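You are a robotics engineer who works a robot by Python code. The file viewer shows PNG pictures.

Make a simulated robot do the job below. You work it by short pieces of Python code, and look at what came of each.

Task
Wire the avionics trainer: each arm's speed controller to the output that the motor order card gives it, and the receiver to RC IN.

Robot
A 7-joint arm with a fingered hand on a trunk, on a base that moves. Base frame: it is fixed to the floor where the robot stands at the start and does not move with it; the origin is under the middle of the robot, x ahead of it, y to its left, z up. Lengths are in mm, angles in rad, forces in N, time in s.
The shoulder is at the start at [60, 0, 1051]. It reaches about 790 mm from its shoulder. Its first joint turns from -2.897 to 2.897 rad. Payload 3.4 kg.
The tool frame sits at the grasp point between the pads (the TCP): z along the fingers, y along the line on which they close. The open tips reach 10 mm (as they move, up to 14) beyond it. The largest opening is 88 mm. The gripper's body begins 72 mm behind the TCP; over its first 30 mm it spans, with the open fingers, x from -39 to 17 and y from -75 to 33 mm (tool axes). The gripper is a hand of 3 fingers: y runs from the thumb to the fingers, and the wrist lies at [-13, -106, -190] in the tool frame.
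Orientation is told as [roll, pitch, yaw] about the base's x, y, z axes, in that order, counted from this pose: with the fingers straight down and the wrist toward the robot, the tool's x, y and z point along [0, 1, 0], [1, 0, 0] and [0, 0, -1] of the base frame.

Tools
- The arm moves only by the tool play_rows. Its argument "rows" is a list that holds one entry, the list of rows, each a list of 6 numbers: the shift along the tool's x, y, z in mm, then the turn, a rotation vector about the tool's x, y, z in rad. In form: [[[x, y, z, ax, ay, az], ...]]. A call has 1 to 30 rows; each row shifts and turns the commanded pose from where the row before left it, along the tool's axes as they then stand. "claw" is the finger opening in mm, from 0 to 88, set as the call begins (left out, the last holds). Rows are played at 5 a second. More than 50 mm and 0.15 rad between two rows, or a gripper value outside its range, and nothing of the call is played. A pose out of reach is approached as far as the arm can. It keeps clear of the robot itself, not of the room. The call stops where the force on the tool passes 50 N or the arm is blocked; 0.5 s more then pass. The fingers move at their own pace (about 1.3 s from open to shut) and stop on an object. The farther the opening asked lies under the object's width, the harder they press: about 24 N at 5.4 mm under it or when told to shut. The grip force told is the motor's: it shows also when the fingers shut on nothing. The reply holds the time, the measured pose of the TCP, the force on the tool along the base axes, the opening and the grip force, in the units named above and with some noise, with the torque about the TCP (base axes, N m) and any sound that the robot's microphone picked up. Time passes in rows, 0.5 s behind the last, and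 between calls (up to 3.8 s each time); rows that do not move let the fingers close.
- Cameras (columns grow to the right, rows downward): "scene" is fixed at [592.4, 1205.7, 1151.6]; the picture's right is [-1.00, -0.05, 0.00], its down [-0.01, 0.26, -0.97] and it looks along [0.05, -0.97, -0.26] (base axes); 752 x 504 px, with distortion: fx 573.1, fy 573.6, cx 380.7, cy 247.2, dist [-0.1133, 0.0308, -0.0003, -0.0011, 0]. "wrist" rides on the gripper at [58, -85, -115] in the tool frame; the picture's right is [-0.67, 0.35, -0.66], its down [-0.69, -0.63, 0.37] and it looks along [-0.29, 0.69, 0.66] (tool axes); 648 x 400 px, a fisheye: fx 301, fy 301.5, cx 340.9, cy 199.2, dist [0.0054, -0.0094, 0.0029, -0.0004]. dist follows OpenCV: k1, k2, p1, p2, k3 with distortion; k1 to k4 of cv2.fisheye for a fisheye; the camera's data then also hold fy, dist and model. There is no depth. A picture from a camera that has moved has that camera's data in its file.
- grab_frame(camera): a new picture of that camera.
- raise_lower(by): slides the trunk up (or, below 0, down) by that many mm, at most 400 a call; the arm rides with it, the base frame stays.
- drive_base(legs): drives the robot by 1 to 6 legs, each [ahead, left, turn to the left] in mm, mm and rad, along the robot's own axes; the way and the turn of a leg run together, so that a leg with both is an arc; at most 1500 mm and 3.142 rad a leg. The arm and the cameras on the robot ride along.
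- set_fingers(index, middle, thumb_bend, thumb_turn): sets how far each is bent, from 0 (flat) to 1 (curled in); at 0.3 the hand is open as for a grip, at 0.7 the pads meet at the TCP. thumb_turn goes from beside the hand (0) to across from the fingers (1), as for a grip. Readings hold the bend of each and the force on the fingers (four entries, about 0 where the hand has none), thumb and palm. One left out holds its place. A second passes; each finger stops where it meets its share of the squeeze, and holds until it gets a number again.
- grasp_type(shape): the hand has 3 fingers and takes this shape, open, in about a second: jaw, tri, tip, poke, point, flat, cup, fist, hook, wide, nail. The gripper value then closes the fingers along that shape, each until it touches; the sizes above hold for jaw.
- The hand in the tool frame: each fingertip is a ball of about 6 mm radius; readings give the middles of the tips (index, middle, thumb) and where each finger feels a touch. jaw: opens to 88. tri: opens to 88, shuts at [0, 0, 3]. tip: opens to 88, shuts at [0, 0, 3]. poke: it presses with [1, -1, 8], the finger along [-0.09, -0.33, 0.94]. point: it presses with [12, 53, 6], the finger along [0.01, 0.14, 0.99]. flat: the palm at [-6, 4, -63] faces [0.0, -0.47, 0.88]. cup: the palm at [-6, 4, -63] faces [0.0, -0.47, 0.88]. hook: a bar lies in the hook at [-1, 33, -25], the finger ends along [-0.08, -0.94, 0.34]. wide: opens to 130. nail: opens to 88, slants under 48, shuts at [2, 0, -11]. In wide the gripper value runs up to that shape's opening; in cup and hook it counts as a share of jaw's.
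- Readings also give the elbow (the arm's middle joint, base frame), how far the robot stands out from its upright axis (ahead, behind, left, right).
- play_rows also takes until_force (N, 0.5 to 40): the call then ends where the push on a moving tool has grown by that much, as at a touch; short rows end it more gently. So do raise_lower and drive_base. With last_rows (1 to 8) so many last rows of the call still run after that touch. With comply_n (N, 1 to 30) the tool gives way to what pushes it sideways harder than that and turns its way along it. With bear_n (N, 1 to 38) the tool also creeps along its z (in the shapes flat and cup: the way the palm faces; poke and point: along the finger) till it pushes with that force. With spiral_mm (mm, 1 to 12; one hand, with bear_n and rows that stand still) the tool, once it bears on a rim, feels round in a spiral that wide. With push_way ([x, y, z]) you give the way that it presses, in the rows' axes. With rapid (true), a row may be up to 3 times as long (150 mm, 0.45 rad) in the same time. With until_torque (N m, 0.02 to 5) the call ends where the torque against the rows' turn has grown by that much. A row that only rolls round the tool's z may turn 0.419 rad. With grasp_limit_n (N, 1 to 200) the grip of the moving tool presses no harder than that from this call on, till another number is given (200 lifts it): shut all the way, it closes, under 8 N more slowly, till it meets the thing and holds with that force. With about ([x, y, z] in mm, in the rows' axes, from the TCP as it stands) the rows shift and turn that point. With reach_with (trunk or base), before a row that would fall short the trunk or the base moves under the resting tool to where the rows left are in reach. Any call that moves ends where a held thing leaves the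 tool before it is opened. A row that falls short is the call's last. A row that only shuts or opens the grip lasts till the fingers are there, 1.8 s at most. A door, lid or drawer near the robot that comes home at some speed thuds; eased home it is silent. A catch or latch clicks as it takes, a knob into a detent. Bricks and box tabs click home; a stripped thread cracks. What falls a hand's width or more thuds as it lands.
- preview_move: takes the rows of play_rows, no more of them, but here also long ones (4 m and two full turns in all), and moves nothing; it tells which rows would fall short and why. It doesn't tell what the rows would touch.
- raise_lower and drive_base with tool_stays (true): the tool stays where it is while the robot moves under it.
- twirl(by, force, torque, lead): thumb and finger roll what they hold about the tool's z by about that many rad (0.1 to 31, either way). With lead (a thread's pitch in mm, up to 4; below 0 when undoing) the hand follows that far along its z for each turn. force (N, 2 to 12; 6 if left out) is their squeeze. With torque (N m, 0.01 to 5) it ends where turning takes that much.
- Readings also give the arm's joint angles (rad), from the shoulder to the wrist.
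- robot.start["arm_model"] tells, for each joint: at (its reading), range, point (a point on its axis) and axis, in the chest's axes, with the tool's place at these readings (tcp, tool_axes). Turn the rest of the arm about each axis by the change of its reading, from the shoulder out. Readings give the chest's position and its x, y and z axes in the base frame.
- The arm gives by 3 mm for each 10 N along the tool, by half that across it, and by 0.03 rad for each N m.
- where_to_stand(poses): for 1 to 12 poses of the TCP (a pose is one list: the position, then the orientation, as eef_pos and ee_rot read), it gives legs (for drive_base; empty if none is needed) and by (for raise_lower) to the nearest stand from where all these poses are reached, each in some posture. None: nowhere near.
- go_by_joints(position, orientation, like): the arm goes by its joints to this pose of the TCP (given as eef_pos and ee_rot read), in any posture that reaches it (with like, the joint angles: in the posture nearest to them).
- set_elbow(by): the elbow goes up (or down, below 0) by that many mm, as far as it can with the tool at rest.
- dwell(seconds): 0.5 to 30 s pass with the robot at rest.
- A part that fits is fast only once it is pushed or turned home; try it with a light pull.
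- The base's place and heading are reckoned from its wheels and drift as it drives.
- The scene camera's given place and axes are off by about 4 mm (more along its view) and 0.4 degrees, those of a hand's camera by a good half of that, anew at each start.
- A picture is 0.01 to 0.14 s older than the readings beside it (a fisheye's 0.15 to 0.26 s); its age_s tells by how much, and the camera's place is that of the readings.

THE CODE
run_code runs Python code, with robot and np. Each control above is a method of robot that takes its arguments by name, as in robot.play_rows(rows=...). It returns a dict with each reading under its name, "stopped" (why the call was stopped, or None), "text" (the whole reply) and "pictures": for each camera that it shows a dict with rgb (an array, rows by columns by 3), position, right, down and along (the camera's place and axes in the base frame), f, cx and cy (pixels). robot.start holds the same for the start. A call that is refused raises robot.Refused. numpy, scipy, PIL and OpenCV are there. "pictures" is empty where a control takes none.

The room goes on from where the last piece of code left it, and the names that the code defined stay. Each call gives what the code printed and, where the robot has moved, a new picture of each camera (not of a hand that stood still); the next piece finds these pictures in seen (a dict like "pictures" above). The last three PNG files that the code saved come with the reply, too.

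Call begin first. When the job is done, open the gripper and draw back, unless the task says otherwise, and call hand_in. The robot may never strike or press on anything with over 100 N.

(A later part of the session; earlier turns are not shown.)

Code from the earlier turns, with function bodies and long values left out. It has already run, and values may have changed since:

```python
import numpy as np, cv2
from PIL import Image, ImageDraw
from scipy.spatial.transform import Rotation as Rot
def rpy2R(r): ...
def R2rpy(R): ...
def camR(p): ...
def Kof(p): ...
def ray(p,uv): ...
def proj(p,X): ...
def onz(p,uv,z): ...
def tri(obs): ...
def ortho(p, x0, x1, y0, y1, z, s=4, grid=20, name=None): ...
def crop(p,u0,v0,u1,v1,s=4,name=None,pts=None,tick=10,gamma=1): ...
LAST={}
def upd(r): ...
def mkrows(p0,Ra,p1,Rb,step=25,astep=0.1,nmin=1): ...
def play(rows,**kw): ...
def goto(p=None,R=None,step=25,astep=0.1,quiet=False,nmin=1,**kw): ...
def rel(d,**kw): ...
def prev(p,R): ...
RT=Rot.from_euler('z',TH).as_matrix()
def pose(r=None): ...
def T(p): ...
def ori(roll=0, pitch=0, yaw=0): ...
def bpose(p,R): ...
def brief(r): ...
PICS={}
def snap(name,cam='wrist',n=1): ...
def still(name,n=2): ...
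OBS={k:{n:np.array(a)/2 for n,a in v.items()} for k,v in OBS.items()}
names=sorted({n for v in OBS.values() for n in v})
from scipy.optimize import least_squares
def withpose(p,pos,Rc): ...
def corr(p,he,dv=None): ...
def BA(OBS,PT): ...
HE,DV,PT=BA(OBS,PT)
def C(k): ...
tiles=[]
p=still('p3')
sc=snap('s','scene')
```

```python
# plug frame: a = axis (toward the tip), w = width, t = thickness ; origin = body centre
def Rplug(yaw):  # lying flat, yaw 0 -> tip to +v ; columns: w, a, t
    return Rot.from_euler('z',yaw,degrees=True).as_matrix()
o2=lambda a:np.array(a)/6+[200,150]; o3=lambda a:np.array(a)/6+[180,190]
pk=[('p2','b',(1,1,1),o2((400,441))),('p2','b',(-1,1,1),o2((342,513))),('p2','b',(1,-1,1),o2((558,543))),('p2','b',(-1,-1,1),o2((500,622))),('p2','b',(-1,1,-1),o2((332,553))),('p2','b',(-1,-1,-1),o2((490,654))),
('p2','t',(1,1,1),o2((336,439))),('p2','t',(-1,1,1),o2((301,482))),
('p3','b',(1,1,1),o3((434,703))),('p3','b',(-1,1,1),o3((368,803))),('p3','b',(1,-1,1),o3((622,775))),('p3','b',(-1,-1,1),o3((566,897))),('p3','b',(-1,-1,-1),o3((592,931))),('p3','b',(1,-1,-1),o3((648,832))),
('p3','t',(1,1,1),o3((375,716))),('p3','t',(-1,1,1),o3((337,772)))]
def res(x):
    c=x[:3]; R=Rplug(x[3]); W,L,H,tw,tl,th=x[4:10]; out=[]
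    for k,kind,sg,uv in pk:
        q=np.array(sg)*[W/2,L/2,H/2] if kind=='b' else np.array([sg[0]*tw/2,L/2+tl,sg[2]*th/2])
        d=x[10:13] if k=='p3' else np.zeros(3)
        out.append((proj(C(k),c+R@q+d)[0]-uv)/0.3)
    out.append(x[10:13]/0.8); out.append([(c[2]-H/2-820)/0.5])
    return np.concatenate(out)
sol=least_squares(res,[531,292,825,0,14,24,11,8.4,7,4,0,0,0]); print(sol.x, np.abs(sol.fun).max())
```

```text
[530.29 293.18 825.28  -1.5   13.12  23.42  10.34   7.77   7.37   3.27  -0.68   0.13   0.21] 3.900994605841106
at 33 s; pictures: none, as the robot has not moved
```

```python
lib4=r'''
from scipy.optimize import least_squares
from scipy.ndimage import map_coordinates, gaussian_filter
DO=np.array([13.5,24,10.5,8.2,7.2,3.8]); DW=np.array([18,24,10.5,11.5,9,4.])
def boxes(D):
    W,L,H,tw,tl,th=D
    return [(np.zeros(3),np.array([W,L,H])/2),(np.array([0,L/2+tl/2,0]),np.array([tw,tl,th])/2)]
def edge_defs():
    E=[]
    for b in range(2):
        for ax in range(3):
            o=[i for i in range(3) if i!=ax]
            for s1 in(-1,1):
                for s2 in(-1,1):
                    if b==1 and ax!=1 and ((o[0]==1 and s1<0) or (o[1]==1 and s2<0)): continue
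                    E.append((b,ax,o,s1,s2))
    return E
EDG=edge_defs()
def edge_pt(D,e,t):
    b,ax,o,s1,s2=e; c,h=boxes(D)[b]; q=np.zeros(3); q[ax]=t; q[o[0]]=s1; q[o[1]]=s2
    return c+q*h
def hitbox(o,q,c,h):
    d=q-o; d=np.where(np.abs(d)<1e-9,1e-9,d); t1=(c-h-o)/d; t2=(c+h-o)/d
    a=np.minimum(t1,t2).max(); b=np.maximum(t1,t2).min()
    return a<b and a<1 and b>0
def vis_samples(p,c,R,D,sp=1.5,occ=None,full=False):
    o=R.T@(p['position']-c); out=[]
    for e in EDG:
        h=boxes(D)[e[0]][1]; n=max(2,int(2*h[e[1]]/sp)); m=1-(0 if full else 1.2/h[e[1]])
        if m<0.2: m=0.2
        for t in np.linspace(-m,m,n):
            q=edge_pt(D,e,t)
            if any(hitbox(o,q,cc,hh-0.05) for cc,hh in boxes(D)): continue
            if not full and hitbox(o,q,np.array([0,-D[1]/2-6,0]),np.array([3,6,3.])): continue
            if occ is not None:
                uv=proj(p,c+R@q)[0]; iu,iv=int(round(uv[0])),int(round(uv[1]))
                if not(0<=iv<occ.shape[0] and 0<=iu<occ.shape[1]) or occ[iv,iu]: continue
            out.append((e,t))
    return out
def find_edges(p,c,R,D,rng=2.5,occ=None):
    im=p['rgb'].astype(float); S=vis_samples(p,c,R,D,occ=occ); res=[]
    ss=np.arange(-rng,rng+0.01,0.25)
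    for e,t in S:
        uv=proj(p,[c+R@edge_pt(D,e,t),c+R@edge_pt(D,e,t+0.1)]); d=uv[1]-uv[0]; d/=np.linalg.norm(d); n=np.array([-d[1],d[0]])
        g=0
        for w in(-0.8,0,0.8):
            P=uv[0]+ss[:,None]*n+w*d
            a=np.stack([map_coordinates(im[...,k],[(P+0.7*n)[:,1],(P+0.7*n)[:,0]],order=1)-map_coordinates(im[...,k],[(P-0.7*n)[:,1],(P-0.7*n)[:,0]],order=1) for k in range(3)],1); g=g+a/3
        g=np.linalg.norm(g,axis=1); i=np.argmax(g*np.exp(-0.5*(ss/(1.5*rng))**2))
        if g[i]<18 or i==0 or i==len(ss)-1: continue
        w=np.clip(g-0.7*g[i],0,None)*(np.abs(ss-ss[i])<1.3); s0=(w*ss).sum()/w.sum()
        res.append((e,t,uv[0]+s0*n,n,min(1,g[i]/60)))
    return res
def fit_plug(ps,model,x0,prior=None,rngs=(4,2.5,1.5,1.5),occ=None):
    # model(x,i)-> c,R,D for picture i
    x=np.array(x0,float)
    for rg in rngs:
        M=[find_edges(p,*model(x,i),rng=rg,occ=occ) for i,p in enumerate(ps)]
        def res(x):
            out=[]
            for i,(p,m) in enumerate(zip(ps,M)):
                if not m: continue
                c,R,D=model(x,i); uv=proj(p,c+np.array([edge_pt(D,e,t) for e,t,*_ in m])@R.T)
                out.append(((uv-np.array([a[2] for a in m]))*np.array([a[3] for a in m])).sum(1)*np.array([a[4] for a in m])/0.4)
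            if prior: out.append(prior(x))
            return np.concatenate(out)
        sol=least_squares(res,x,loss='soft_l1'); x=sol.x
    n=sum(len(m) for m in M)
    return x,(n,round(float(np.median(np.abs(sol.fun[:n]))*0.4),2))
def show(p,items,s=8,half=45,name=None,ctr=None,extra=None,gamma=1):
    c0=ctr if ctr is not None else proj(p,items[0][0])[0]; u0,v0=int(c0[0]-half),int(c0[1]-half)
    pts=[]
    for c,R,D in items: pts+=[proj(p,c+R@edge_pt(D,e,t))[0] for e,t in vis_samples(p,c,R,D,sp=1.2,full=True)]
    im=crop(p,u0,v0,u0+2*half,v0+2*half,s=s,gamma=gamma)
    for q in pts: cv2.circle(im,(int(round((q[0]-u0)*s)),int(round((q[1]-v0)*s))),1,(0,255,0),-1)
    if extra is not None:
        for q in proj(p,extra): cv2.circle(im,(int(round((q[0]-u0)*s)),int(round((q[1]-v0)*s))),1,(255,0,255),-1)
    if name: Image.fromarray(im).save(name)
    return im
def save(ims,name): Image.fromarray(np.hstack(ims)).save(name)
'''
open('lib4.py','w').write(lib4); exec(lib4)
ps=[C('p2'),C('p3'),C('p2'),C('p1')]
def model(x,i):
    D=x[:6]
    if i<2: return np.array([x[6],x[7],x[8]])+(x[10:13] if i==1 else 0),Rplug(x[9]),D
    if i==2: return np.array([x[13],x[14],x[8]]),Rplug(x[15]),D
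    return np.array([x[16],x[17],x[8]]),Rplug(x[18]),D
x,q=fit_plug(ps,model,list(DO)+[530.3,293.2,825.3,-1.5,0,0,0,570,292,-1.5,404,255.5,0],prior=lambda x:np.r_[x[10:13]/0.5,(x[8]-x[2]/2-820)/0.3])
print(x,q)
save([show(p,[model(x,i)],half=32,s=6) for i,p in enumerate(ps)],'a.png')
```

```text
[ 13.43  23.3   10.58   7.61   7.55   1.91 530.25 293.09 825.36  -1.63  -0.38   0.95  -0.84 570.34 292.46  -1.54 402.97 256.29   3.03] (397, 0.21)
at 33 s; pictures: a.png
```

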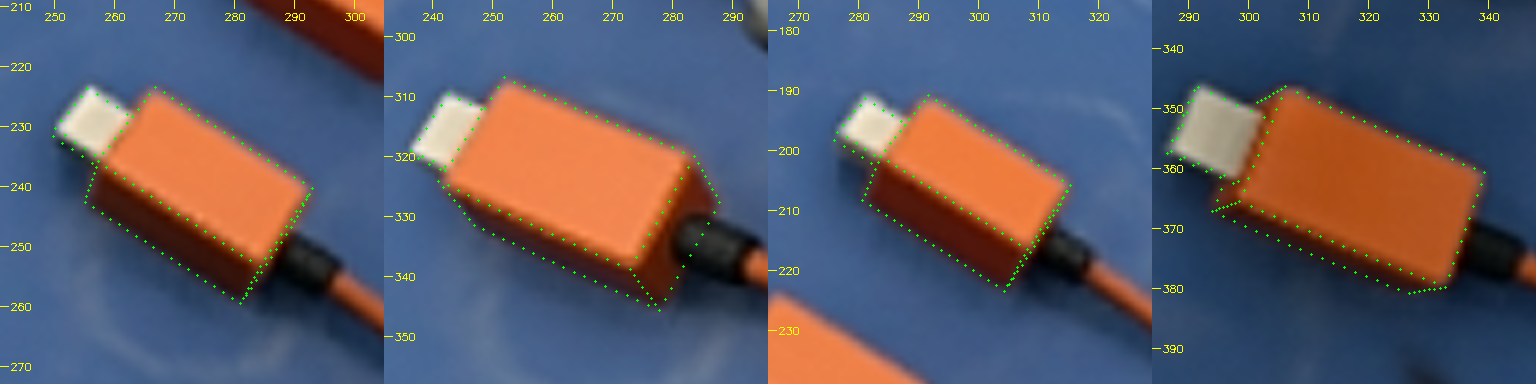

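```python
DO=np.array([13.5,23.5,10.6,7.8,7.3,3.6])
ks=[k for k in PICS if k[0] in 'vp']
A=np.array([PICS[k]['R'].T@(PICS[k]['position']-PICS[k]['tcp']) for k in ks]); 
Rs=Rot.from_matrix([PICS[k]['R'].T@camR(PICS[k]) for k in ks]); Rm=Rs.mean()
for k,a,r_ in zip(ks,A,Rs): print(k,a,np.degrees((r_*Rm.inv()).as_rotvec()))
CT=A.mean(0); CR=Rm.as_matrix(); print(CT,A.std(0))
PICS_bak=dict(PICS)
for k in OBS:
    p=PICS[k]; PICS[k]=withpose(p,p['tcp']+p['R']@CT,p['R']@CR)
he,dv,pt=BA(OBS,PT); print(he[:3],np.degrees(he[3:]))
for k in dv: print(k,dv[k][:3],np.degrees(dv[k][3:]))
PICS.update(PICS_bak)
# fingertips seen in the picture against their readings
p=C('p3'); tips=np.array(LAST['fingertips']); print(tips)
Rt=camR(PICS['p3'])@CR.T; pt_=PICS['p3']['position']-Rt@CT
crop(p,280,190,400,330,s=7,pts=proj(p,pt_+tips@Rt.T),name='a.png');
```

```text
v0 [  57.58  -82.4  -114.79] [ 0.06 -0.07  0.06]
v1 [  57.98  -83.8  -114.31] [-0.07  0.09  0.07]
v2 [  57.76  -83.25 -114.32] [-0.   -0.06  0.03]
v3 [  59.18  -83.77 -115.42] [-0.02 -0.03 -0.13]
v4 [  58.34  -82.57 -114.17] [-0.03  0.05 -0.07]
v5 [  59.63  -83.03 -113.48] [ 0.   -0.07  0.01]
v6 [  58.12  -83.4  -113.94] [-0.1  -0.04  0.07]
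v7 [  59.08  -83.7  -115.69] [ 0.07  0.16 -0.05]
p1 [  58.14  -83.09 -117.67] [-0.04 -0.01  0.01]
p2 [  58.03  -83.49 -113.98] [ 0.05  0.13 -0.04]
p3 [  58.15  -83.18 -113.89] [ 0.08 -0.15  0.05]
[  58.36  -83.24 -114.7 ] [0.62 0.44 1.13]
rms px 0.20080345986194287
[ 1.02 -0.05 -2.38] [-0.14  0.03  0.11]
v1 [-0.24  0.11 -0.03] [ 0.16 -0.01 -0.02]
v2 [-0.12 -0.77 -0.02] [-0.02  0.08 -0.03]
v3 [0.15 0.04 0.  ] [-0.06 -0.01 -0.02]
v4 [ 0.   -0.21 -0.28] [-0.08 -0.03  0.  ]
v5 [ 0.51  0.4  -0.02] [ 0.04 -0.01 -0.01]
v6 [0.15 0.5  0.57] [ 0.03 -0.03 -0.04]
v7 [-0.44 -0.18 -0.14] [-0.03  0.08  0.01]
[[ -0.2  23.2   2.8]
 [ -8.   -3.2 -40.4]
 [ -0.2 -24.2   2. ]]
at 33 s; pictures: a.png
```

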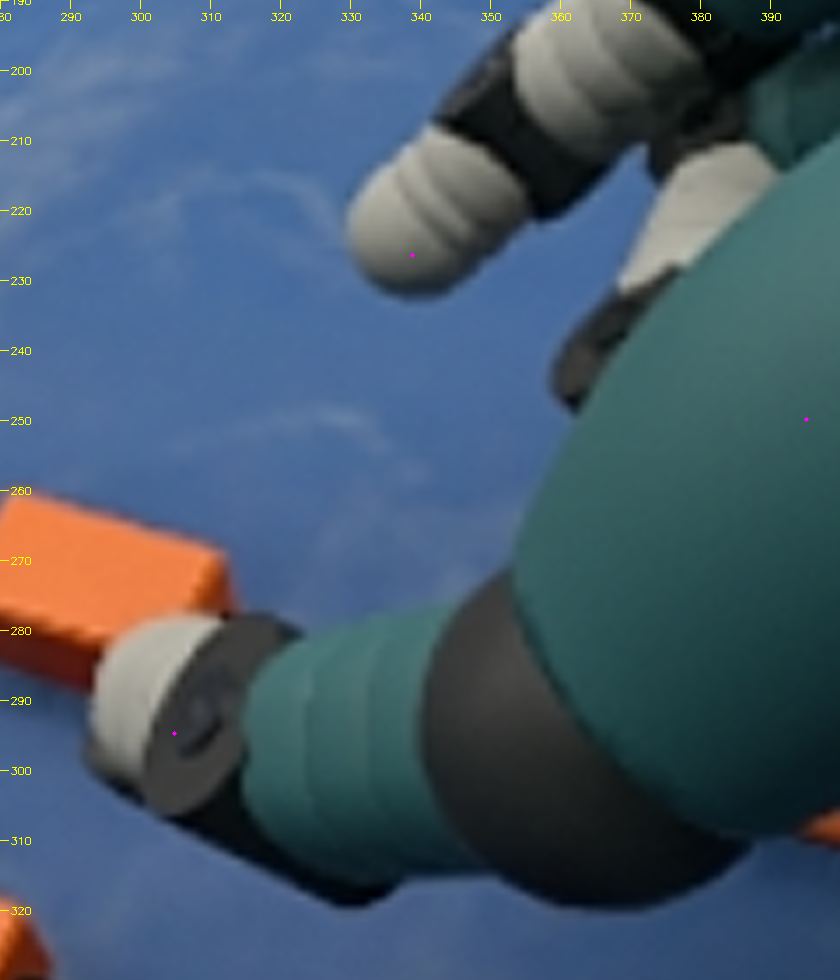

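```python
r=rel([0,0,70])
r=goto([560,450,960],ori(20,0,0),step=35)
print(prev([540,560,930],ori(20,0,60)))
r=goto([540,560,930],ori(20,0,60),step=35); p=still('v8')
print(prev([600,600,930],ori(10,0,-70)))
r=goto([600,600,930],ori(10,0,-70),step=35); p=still('v9')
r=goto([560,600,930],ori(0,25,0),step=35); p=still('v10')
for k,f in zip(['v8','v9','v10'],'abc'): crop(PICS[k],0,0,648,400,s=2,name=f+'.png',tick=50,pts=proj(C(k),list(PT.values())))
```

```text
t 34.1 pos [565.1 260.  937.6] rpy [50.   0.2  0.2] F [ 0.  -0.1  0.3] w 36.4 g 0.1 stop None ["joints allow a turn about the tool's z of: [1.745, -0.698]"]
t 35.8 pos [559.3 449.1 960.6] rpy [20.  -0.2 -0.4] F [-0.1 -0.  -0.3] w 36.4 g 0.1 stop None ["joints allow a turn about the tool's z of: [0.175, -2.094]"]
every row is in reach
fingertips at the last pose, as now bent (base frame): [[702.0, 387.0, 928.0], [696.0, 353.0, 966.0], [667.0, 355.0, 929.0]]
t 38.6 pos [540.4 561.  930.8] rpy [20.1 -0.1 60.5] F [ 0.3  0.2 -0.3] w 36.4 g 0.1 stop None ["joints allow a turn about the tool's z of: [2.967, -1.047]"]
every row is in reach
fingertips at the last pose, as now bent (base frame): [[755.0, 365.0, 927.0], [740.0, 391.0, 968.0], [753.0, 413.0, 928.0]]
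t 44.2 pos [598.5 601.1 929.8] rpy [ 10.   -0.2 -70. ] F [ 0.2  0.5 -0.8] w 36.4 g 0.0 stop None ["joints allow a turn about the tool's z of: [0.873, -1.222]"]
t 48.1 pos [561.5 600.4 929.2] rpy [ 0.2 25.3  0.2] F [-0.5  0.3  0.1] w 36.4 g 0.0 stop None ["joints allow a turn about the tool's z of: [1.222, -1.571]"]
at 49 s; pictures: scene, wrist, a.png, b.png, c.png
```

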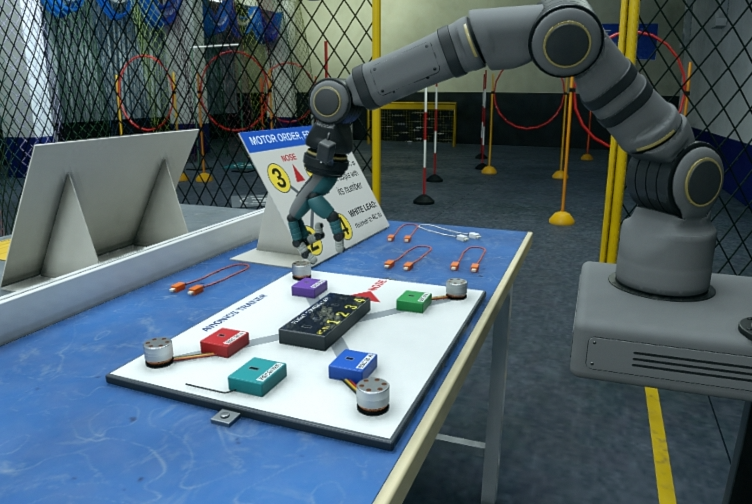

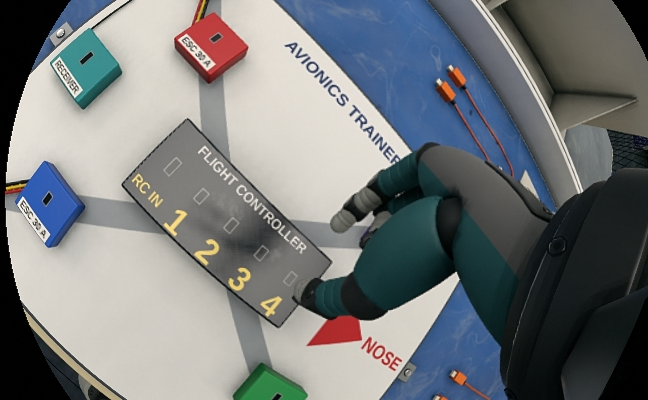

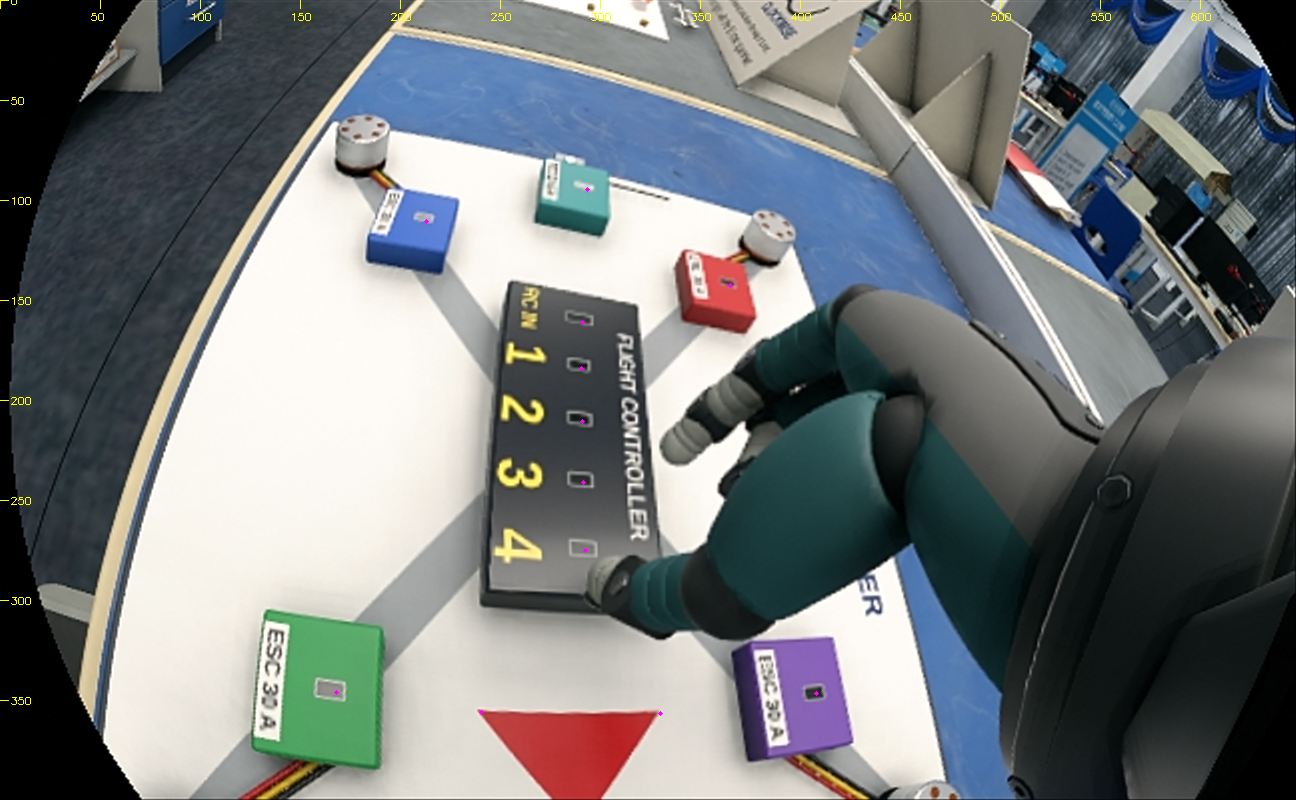

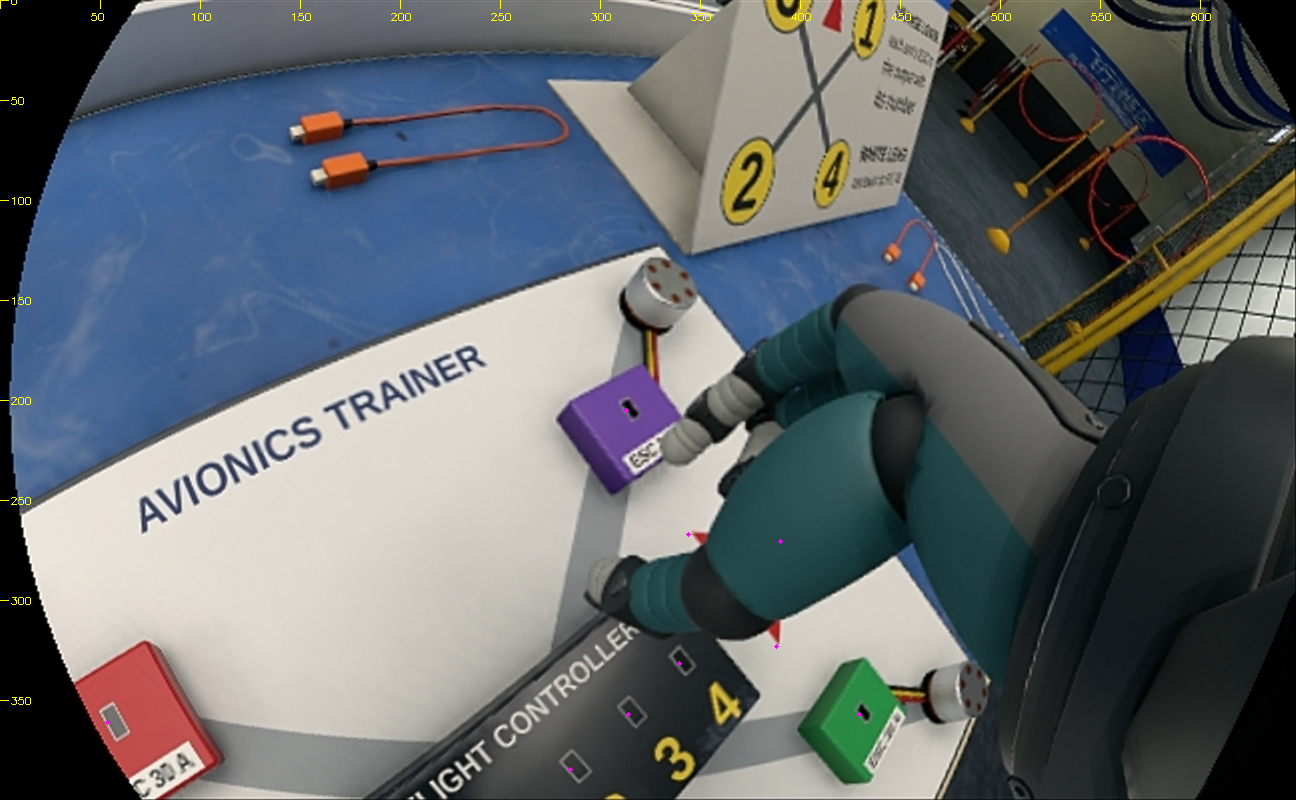

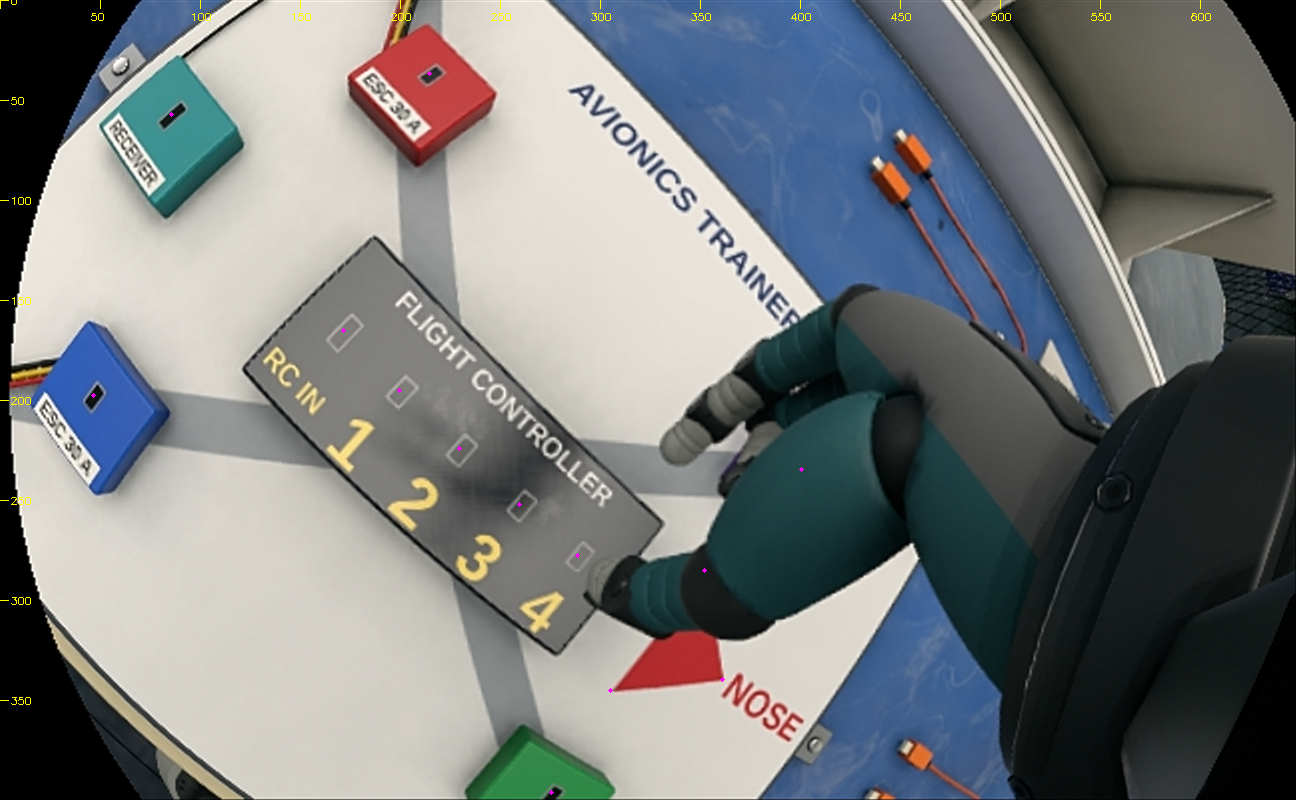

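```python
new={'v8':dict(RC=(579,318),s1=(579,364),s2=(579,418),s3=(580,479),s4=(582,548),recv=(583,186),red=(728,281),blue=(423,217),purple=(813,692),green=(330,690),A=(660,711),B=(477,710)),
'v9':dict(s2=(575,766),s3=(632,712),s4=(682,661),red=(114,721),purple=(630,408),green=(864,712)),
'v10':dict(RC=(344,333),s1=(402,392),s2=(462,450),s3=(522,505),s4=(580,556),recv=(173,115),red=(432,75),blue=(94,397),B=(611,692),C=(724,680))}
for k,v in new.items(): OBS[k]={n:np.array(a)/2 for n,a in v.items()}
def tcpcam(p): return withpose(p,p['tcp']+p['R']@CT,p['R']@CR)
RAW=dict(PICS)
for k in PICS:
    if k[0] in 'vp': PICS[k]=tcpcam(PICS[k])
HE,DV,PT=BA(OBS,PT); print(HE[:3],np.degrees(HE[3:]), CT+CR@HE[:3])
for k in DV: print(k,DV[k][:3],np.degrees(DV[k][3:]))
for n in PT: print(n,PT[n])
def C(k): return corr(tcpcam(PICS[k]),HE,DV.get(k))
p=corr(tcpcam(PICS['p3']),HE)
crop(p,280,190,400,330,s=7,pts=proj(p,p['tcp']+tips@p['R'].T),name='a.png');
```

```text
rms px 0.23134032141682462
[ 0.08  0.8  -3.54] [-0.22  0.05  0.14] [  58.77  -86.18 -116.8 ]
v1 [-0.23  0.14  0.13] [ 0.2  -0.   -0.01]
v2 [-0.05 -0.63 -0.1 ] [ 0.    0.06 -0.04]
v3 [ 0.28  0.07 -0.2 ] [-0.02 -0.05 -0.02]
v4 [ 0.1  -0.16 -0.37] [-0.06 -0.03 -0.02]
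v5 [0.34 0.54 0.17] [ 0.03 -0.   -0.06]
v6 [0.21 0.58 0.3 ] [ 0.02 -0.03 -0.  ]
v7 [-0.32 -0.01 -0.23] [-0.    0.08  0.01]
v8 [ 0.19 -0.19  0.25] [-0.03 -0.   -0.09]
v9 [-0.05 -0.33 -0.7 ] [ 0.08 -0.    0.  ]
v10 [-0.52  0.04  0.81] [-0.08 -0.    0.16]
A [574.01 520.21 832.66]
B [504.1  521.35 832.79]
C [538.56 475.66 832.47]
RC [543.83 700.04 854.65]
blue [455.92 761.01 850.44]
green [452.83 521.88 850.53]
purple [636.13 519.6  850.47]
recv [548.83 824.6  850.36]
red [639.03 758.52 851.07]
s1 [543.36 670.32 854.48]
s2 [542.96 640.53 854.75]
s3 [542.52 610.64 854.7 ]
s4 [542.11 580.72 854.58]
at 49 s; pictures: a.png
```

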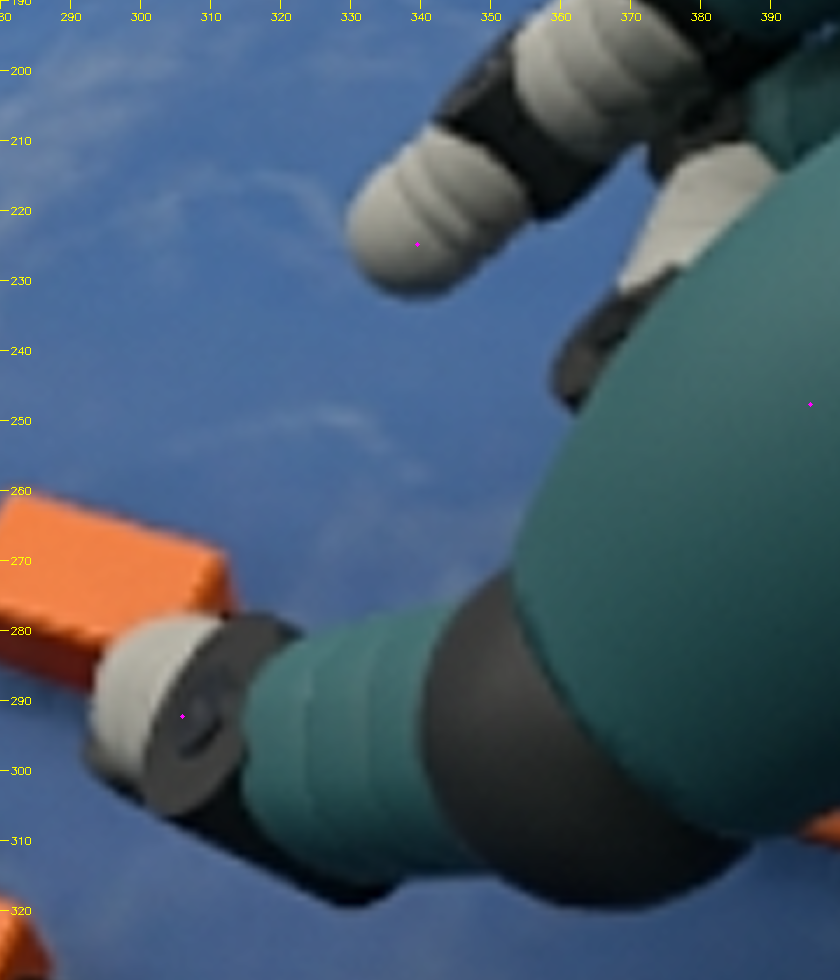

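```python
def look(name,n=2):
    upd(robot.dwell(seconds=0.5)); snap(name,n=n); return C(name)
ZT=820.3
def fit_flat(p,c0,yaw0,D=DO,z=None,rngs=(5,3,2,1.5),occ=None):
    z=ZT+5.4 if z is None else z
    m=lambda x,i:(np.array([x[0],x[1],z]),Rplug(x[2]),D)
    x,q=fit_plug([p],m,[c0[0],c0[1],yaw0],rngs=rngs,occ=occ); return x,q,m(x,0)
r=goto([470,330,950],ori(20,0,0),step=35,claw=30)
r=goto([415,235,870],ori(50,0,0),step=25); p=look('p4')
ortho(p,380,480,210,300,828,s=7,grid=10,name='a.png')
for c0 in [(401.5,255.5),(441.5,257.5)]:
    x,q,it=fit_flat(p,c0,3); print(x,q)
show(p,[it],name='b.png');
```

```text
t 50.9 pos [471.3 330.  951.6] rpy [19.5 -0.1 -0.1] F [-0.5  0.6 -0.5] w 30.5 g 0.0 stop None ["joints allow a turn about the tool's z of: [0.524, -2.269]"]
t 52.6 pos [411.8 234.2 870. ] rpy [50.4  0.   0.3] F [-0.1 -0.   0.2] w 30.5 g 0.0 stop None ["joints allow a turn about the tool's z of: [2.618, -1.047]"]
[402.71 257.2    3.11] (80, 0.23)
[442.51 259.37   3.32] (96, 0.17)
at 53 s; pictures: scene, wrist, a.png, b.png
```

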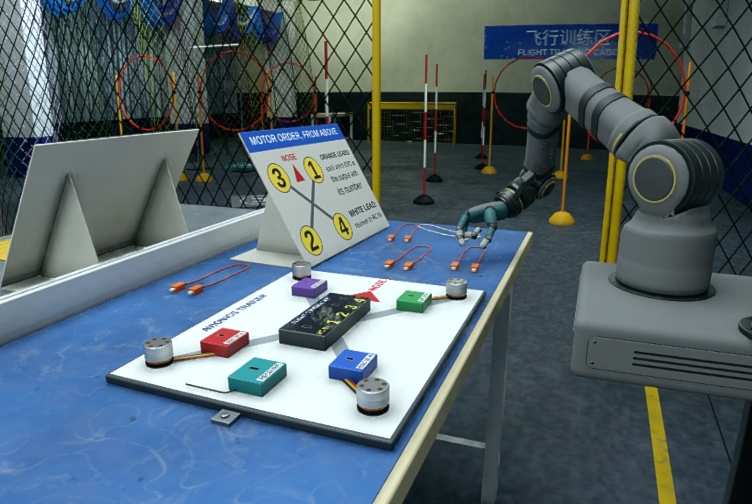

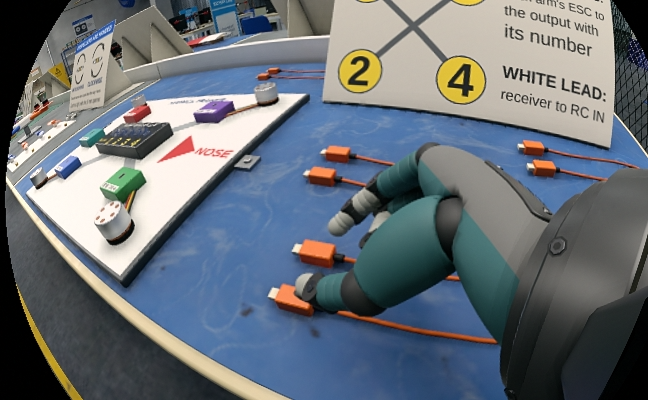

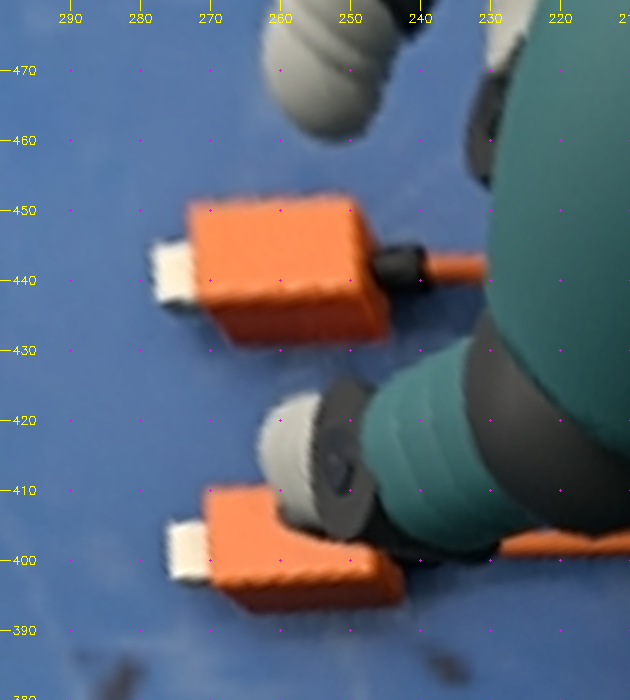

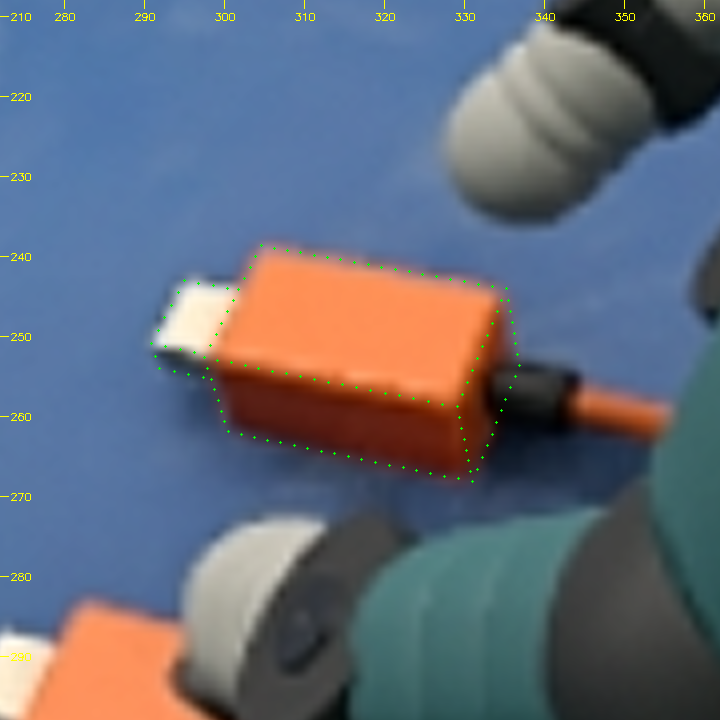

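```python
PIN=np.array([0,-0.4,2.7])
def fine(p,R,tol=0.5,n=3,**kw):
    r=goto(p,R,quiet=True,**kw)
    for i in range(n):
        if r['stopped']: break
        p0,Ra=pose()
        if np.linalg.norm(p0-p)<tol and np.linalg.norm(Rot.from_matrix(Ra.T@R).as_rotvec())<0.006: break
        r=goto(p,R,quiet=True,**kw)
    brief(r); return r
c=np.array([442.5,259.4,826.5]); yaw=3.2; Rg=ori(50,0,yaw)
pg=c+Rplug(yaw)@[0,-1,0]-Rg@PIN
r=goto(pg+[0,0,30],Rg,step=15,claw=28)
r=fine(pg+[0,0,8],Rg,step=8)
p=look('p5'); x,q,it=fit_flat(p,c,yaw); print(x,q)
show(p,[it],name='a.png')
r=goto(pose()[0]+[0,0,-12],Rg,step=1,until_force=2.5); print(r['text']); print(pg)
```

```text
t 54.2 pos [443.5 256.5 857.5] rpy [49.8 -0.1  3.1] F [0.  0.9 0.4] w 29.8 g 0.1 stop None ["joints allow a turn about the tool's z of: [2.618, -1.047]"]
t 57.7 pos [443.6 256.6 836.2] rpy [50.4 -0.2  3. ] F [ 0.3 -0.6  0. ] w 29.8 g 0.1 stop None ["joints allow a turn about the tool's z of: [2.618, -1.047]"]
[443.93 260.36   4.3 ] (84, 0.38)
t 60.5 pos [443.2 255.9 828.7] rpy [50.4 -0.2  3. ] F [-0.  -0.6  1.6] w 30.1 g 0.1 stop stopped in row 9: the force on the tool changed by as much as was asked; the commanded pose now lies on the row's line, as far along as the tool got ['touch: [-, -, [-4.1, -21.4, 9.5]]', "joints allow a turn about the tool's z of: [2.618, -1.047]", "stopped in row 9: the force on the tool changed by as much as was asked; the commanded pose now lies on the row's line, as far along as the tool got"]
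clock: 60.5
eef_pos: [500.1, 108.6, 828.7]
ee_rot: [0.879, -0.003, -0.258]
force: [-0.2, -0.6, 1.6]
moment: [0.0, -0.01, 0.03]
gripper_width: 30.1
grasp_force: 0.1
shape: tip
bend: [0.57, 0.93, 0.57, 1.0]
finger forces: [0.1, 0.1, 0.0, 0.0, 1.3, 0.0]
fingertips: [[1.4, 20.0, 2.7], [-6.9, -3.0, -39.1], [0.9, -19.6, 1.8]]
touch: [-, -, [-4.1, -21.4, 9.5]]
joint angles: [0.595, 1.047, -0.463, 1.518, 1.4, 1.522, -1.463]
elbow: [357.1, 211.8, 1154.5]
joints allow a turn about the tool's z of: [2.618, -1.047]
trunk travel left (down, up): [-524.0, 66.0]
robot x, y, heading: [165.8, 437.8, -0.323]
stands out: [462.0, 275.0, 265.0, 422.0]
chest position: [165.5, 434.6, 1050.2]
chest axes: [[0.9486, -0.3165, 0.0003], [0.3165, 0.9486, 0.0001], [-0.0003, 0.0, 1.0]]
stopped in row 9: the force on the tool changed by as much as was asked; the commanded pose now lies on the row's line, as far along as the tool got
[443.07 256.36 828.24]
at 60 s; pictures: scene, wrist, a.png
```

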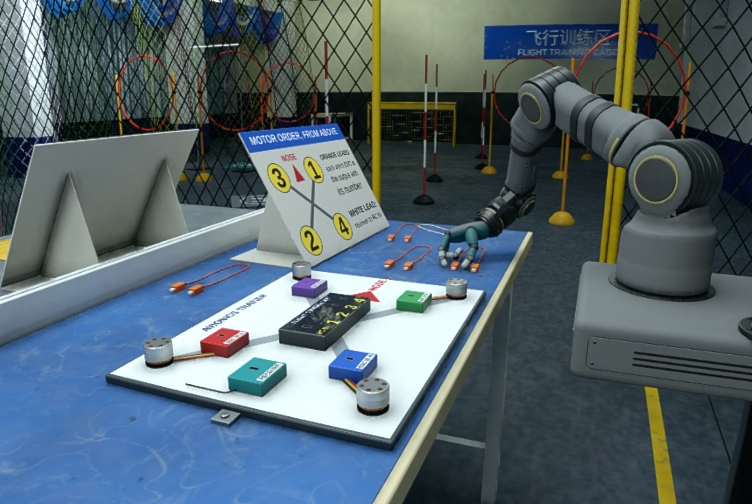

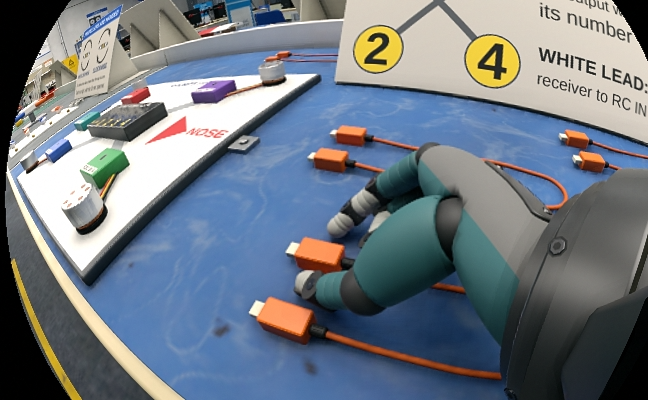

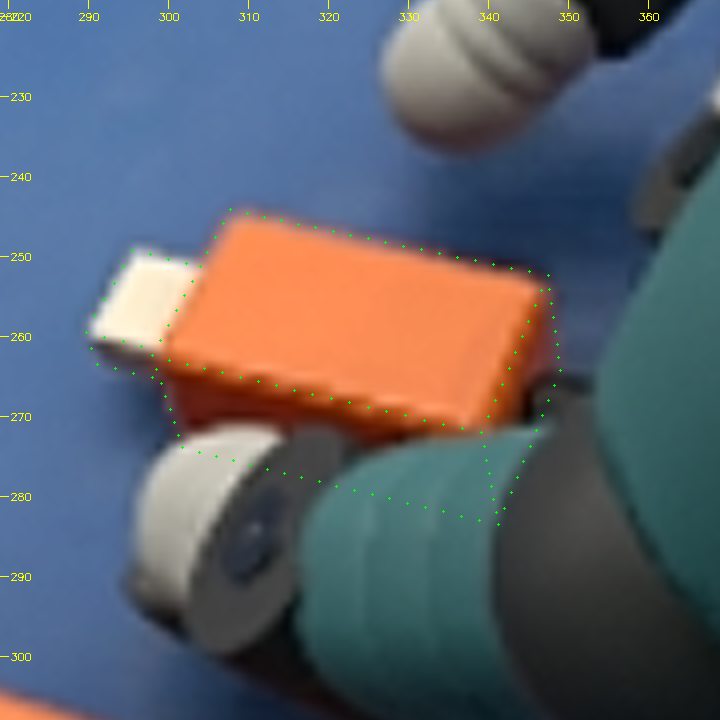

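```python
Z6=[0,0,0,0,0,0]
def fing(r=None):
    r=r or LAST; print('tips',r['fingertips'],'ff',r['finger forces'],'touch',r.get('touch'),'M',r['moment'])
r=play([Z6]*3,claw=0); brief(r); fing(r)
p=look('g1'); show(p,[(c,Rplug(yaw),DO)],name='a.png');
```

```text
t 61.9 pos [443.5 256.5 828.7] rpy [50.4 -0.2  3. ] F [ 0.3 -0.2  0.3] w 9.8 g 10.3 stop None ['mean force: [-0.91, 0.09, 1.41]', 'touch: [[1.3, 7.2, 3.1], -, [1.3, -6.7, 2.9]]', "joints allow a turn about the tool's z of: [2.618, -1.047]"]
tips [[0.8, 9.9, 3.1], [-6.7, -2.9, -41.4], [0.9, -10.6, 2.1]] ff [14.9, 0.1, 0.0, 0.0, 15.0, 0.0] touch [[1.3, 7.2, 3.1], None, [1.3, -6.7, 2.9]] M [0.0, 0.03, 0.01]
at 62 s; pictures: scene, wrist, a.png
```

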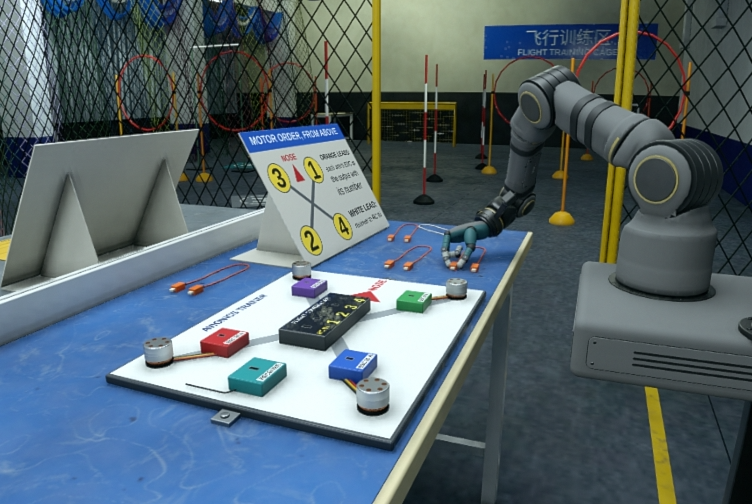

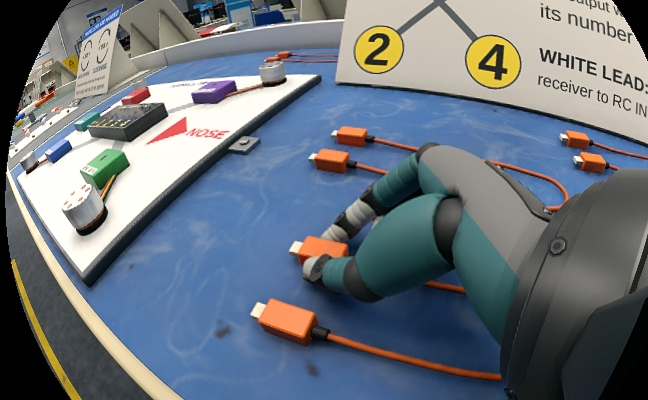

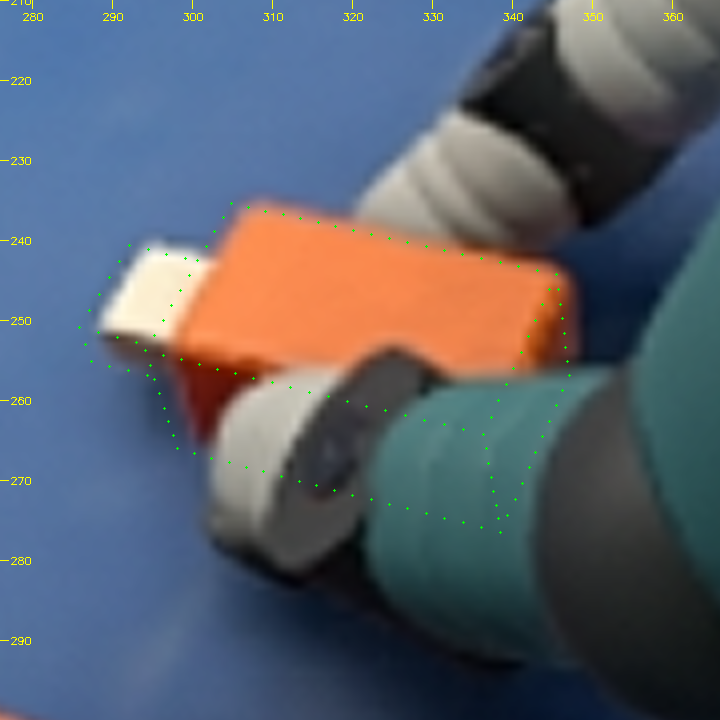

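```python
OCC=np.zeros((400,648),np.uint8)
cv2.fillPoly(OCC,[np.array([(299,281),(300,268),(302,260),(309,254),(319,253),(325,251),(332,254),(351,253),(360,235),(420,200),(420,330),(330,310)])],1)
def hand_fit(p,h0,D=DO,rngs=(4,2.5,1.5,1.5),yc=None,occ=None,sig=(3,0.3,3,5,8,5)):
    # h0=(c_tool,R_tool). returns refined pose in the tool frame
    c0,Rh=h0; c0=c0.copy()
    if yc is not None: c0[1]=yc
    m=lambda x,i:(p['tcp']+p['R']@(c0+x[:3]),p['R']@Rot.from_rotvec(np.radians(x[3:6])).as_matrix()@Rh,D)
    x,q=fit_plug([p],m,np.zeros(6),prior=lambda x:3*x/np.array(sig),rngs=rngs,occ=OCC if occ is None else occ)
    h=(c0+x[:3],Rot.from_rotvec(np.radians(x[3:6])).as_matrix()@Rh)
    a=h[1][:,1]; w=h[1][:,0]
    print('hand fit',x,q,'c',h[0],'beta',round(np.degrees(np.arctan2(a[0],a[2])),1),'a_y',round(np.degrees(a[1]),1),'w',w.round(3),'tip',h[0]+a*(D[1]/2+D[4]))
    return h,m(x,0)
H=(Rg.T@(c+[0,0,-0.8]-pg),Rg.T@Rplug(yaw))
H,it=hand_fit(p,H,yc=0.25); im1=show(p,[it])
r=rel([0,0,48],step=8); fing()
p=look('g2'); H,it=hand_fit(p,H,yc=0.25); im2=show(p,[it]); save([im1,im2],'a.png')
```

```text
hand fit [-0.3   0.11 -0.13 -0.2  -1.32  1.41] (59, 0.19) c [-0.27  0.36  3.85] beta 38.7 a_y 1.0 w [-0.02  1.   -0.  ] tip [11.63  0.7  18.72]
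t 64.2 pos [442.8 255.2 877.3] rpy [50.  -0.1  2.8] F [-0.5 -0.3  0.5] w 9.1 g 10.8 stop None ['touch: [[0.7, 7.5, 3.8], -, [1.4, -7.0, 3.6]]', "joints allow a turn about the tool's z of: [2.618, -1.047]"]
tips [[0.4, 9.9, 2.4], [-7.4, -3.4, -48.6], [1.1, -10.3, 3.0]] ff [10.2, 0.0, 0.1, 0.0, 10.1, 0.0] touch [[0.7, 7.5, 3.8], None, [1.4, -7.0, 3.6]] M [-0.01, 0.01, 0.02]
hand fit [ 0.13  0.18  0.16 -1.22 -0.74  0.65] (60, 0.23) c [-0.14  0.43  4.01] beta 37.9 a_y 2.4 w [-0.04  1.   -0.03] tip [11.57  1.23 19.02]
at 65 s; pictures: scene, wrist, a.png
```

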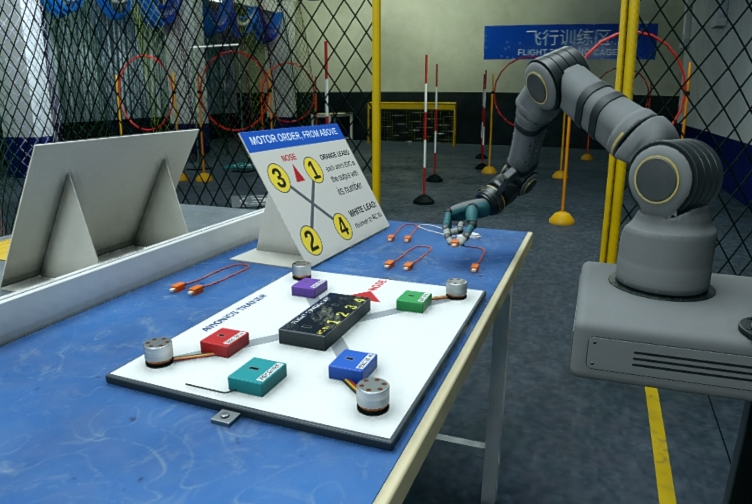

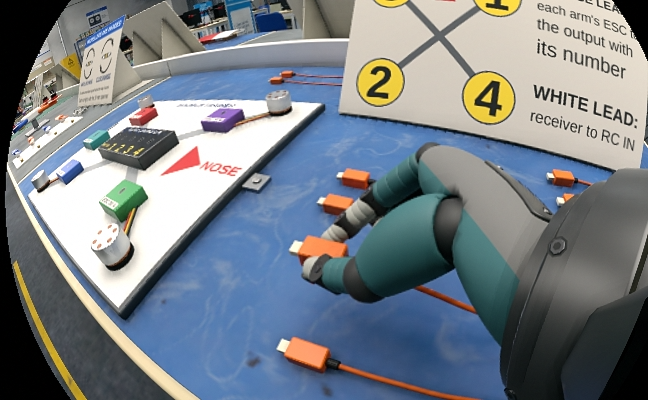

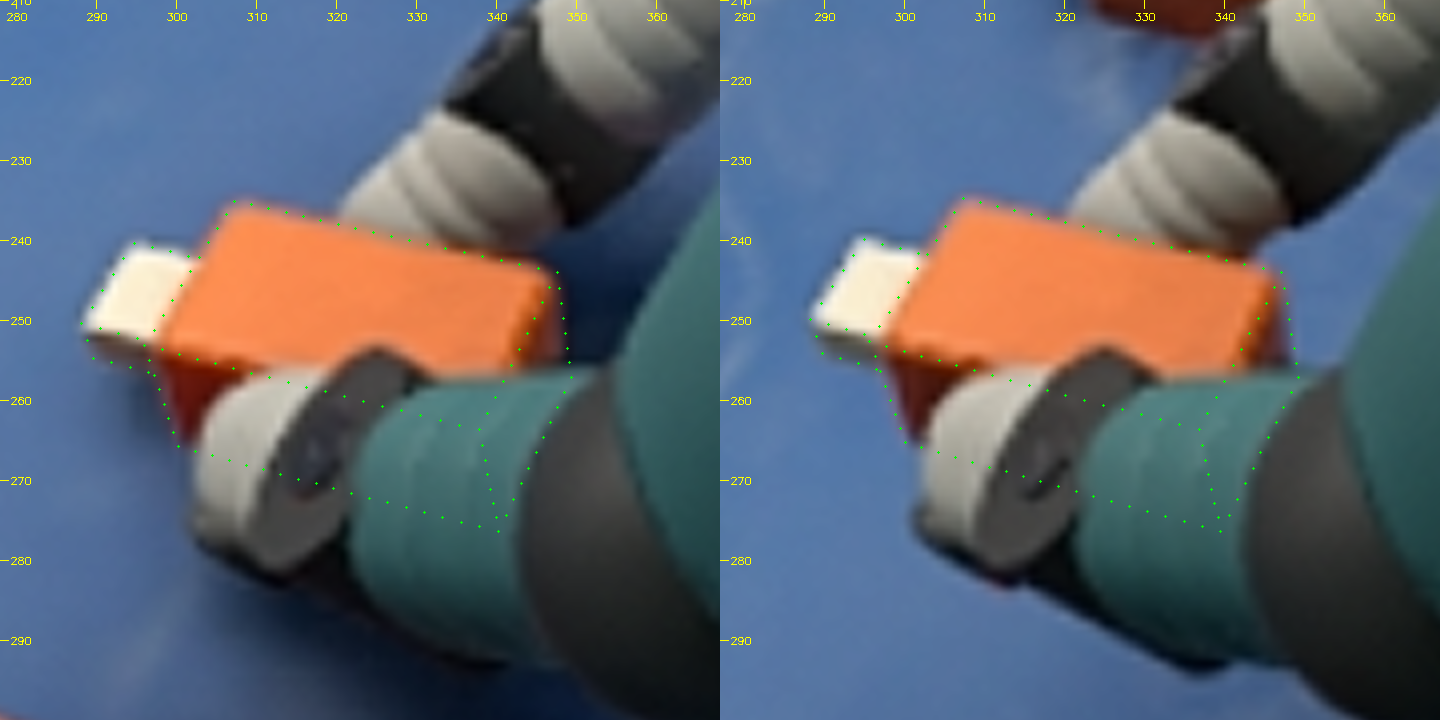

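```python
YAWB=-0.85
RS=Rplug(YAWB)@Rot.from_euler('x',-90,degrees=True).as_matrix()
def tip_of(H,D=DO): return H[0]+H[1][:,1]*(D[1]/2+D[4])
def tool_for(P,H,D=DO,Rs=None):
    R=(RS if Rs is None else Rs)@H[1].T
    return np.array(P,float)-R@tip_of(H,D),R
pt_,Rt=tool_for(PT['green']+[0,0,25],H); print(pt_,np.degrees(R2rpy(Rt)))
r=goto([445,330,940],ori(25,0,0),step=15,astep=0.08)
print(prev(pt_+[0,-40,50],Rt))
r=goto(pt_+[0,-40,50],Rt,step=15,astep=0.08); fing()
p=look('g3'); H,it=hand_fit(p,H,yc=0.25); show(p,[it],name='a.png')
sc=snap('s','scene'); crop(sc,330,170,530,330,s=6,name='c.png',tick=20);
```

```text
[452.53 524.45 897.68] [-37.94   2.41  -0.14]
t 67.3 pos [444.1 331.6 940.4] rpy [25.  -0.2  0.5] F [ 0.1 -0.3 -0.3] w 9.2 g 10.3 stop None ['touch: [[1.2, 6.8, 2.0], -, [1.4, -7.2, 3.0]]', "joints allow a turn about the tool's z of: [0.698, -2.793]"]
every row is in reach
fingertips at the last pose, as now bent (base frame): [[589.0, 318.0, 944.0], [588.0, 346.0, 991.0], [569.0, 325.0, 945.0]]
t 71.8 pos [455.2 482.2 947.3] rpy [-37.9   2.4  -0.4] F [ 0.8 -0.4 -0.3] w 9.5 g 10.6 stop None ['touch: [[1.7, 6.4, 3.3], -, [1.2, -7.6, 1.7]]', "joints allow a turn about the tool's z of: [3.142, -3.665]"]
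tips [[1.6, 10.3, 3.4], [-7.2, -2.1, -49.6], [0.7, -11.9, 1.5]] ff [9.6, 0.0, 0.1, 0.0, 9.6, 0.1] touch [[1.7, 6.4, 3.3], None, [1.2, -7.6, 1.7]] M [0.0, -0.02, -0.01]
hand fit [ 0.83  0.06  0.61  3.45  5.85 -2.48] (59, 0.21) c [0.69 0.31 4.62] beta 43.8 a_y -1.8 w [0.01 1.   0.04] tip [13.87 -0.3  18.36]
at 72 s; pictures: scene, wrist, a.png, c.png
```

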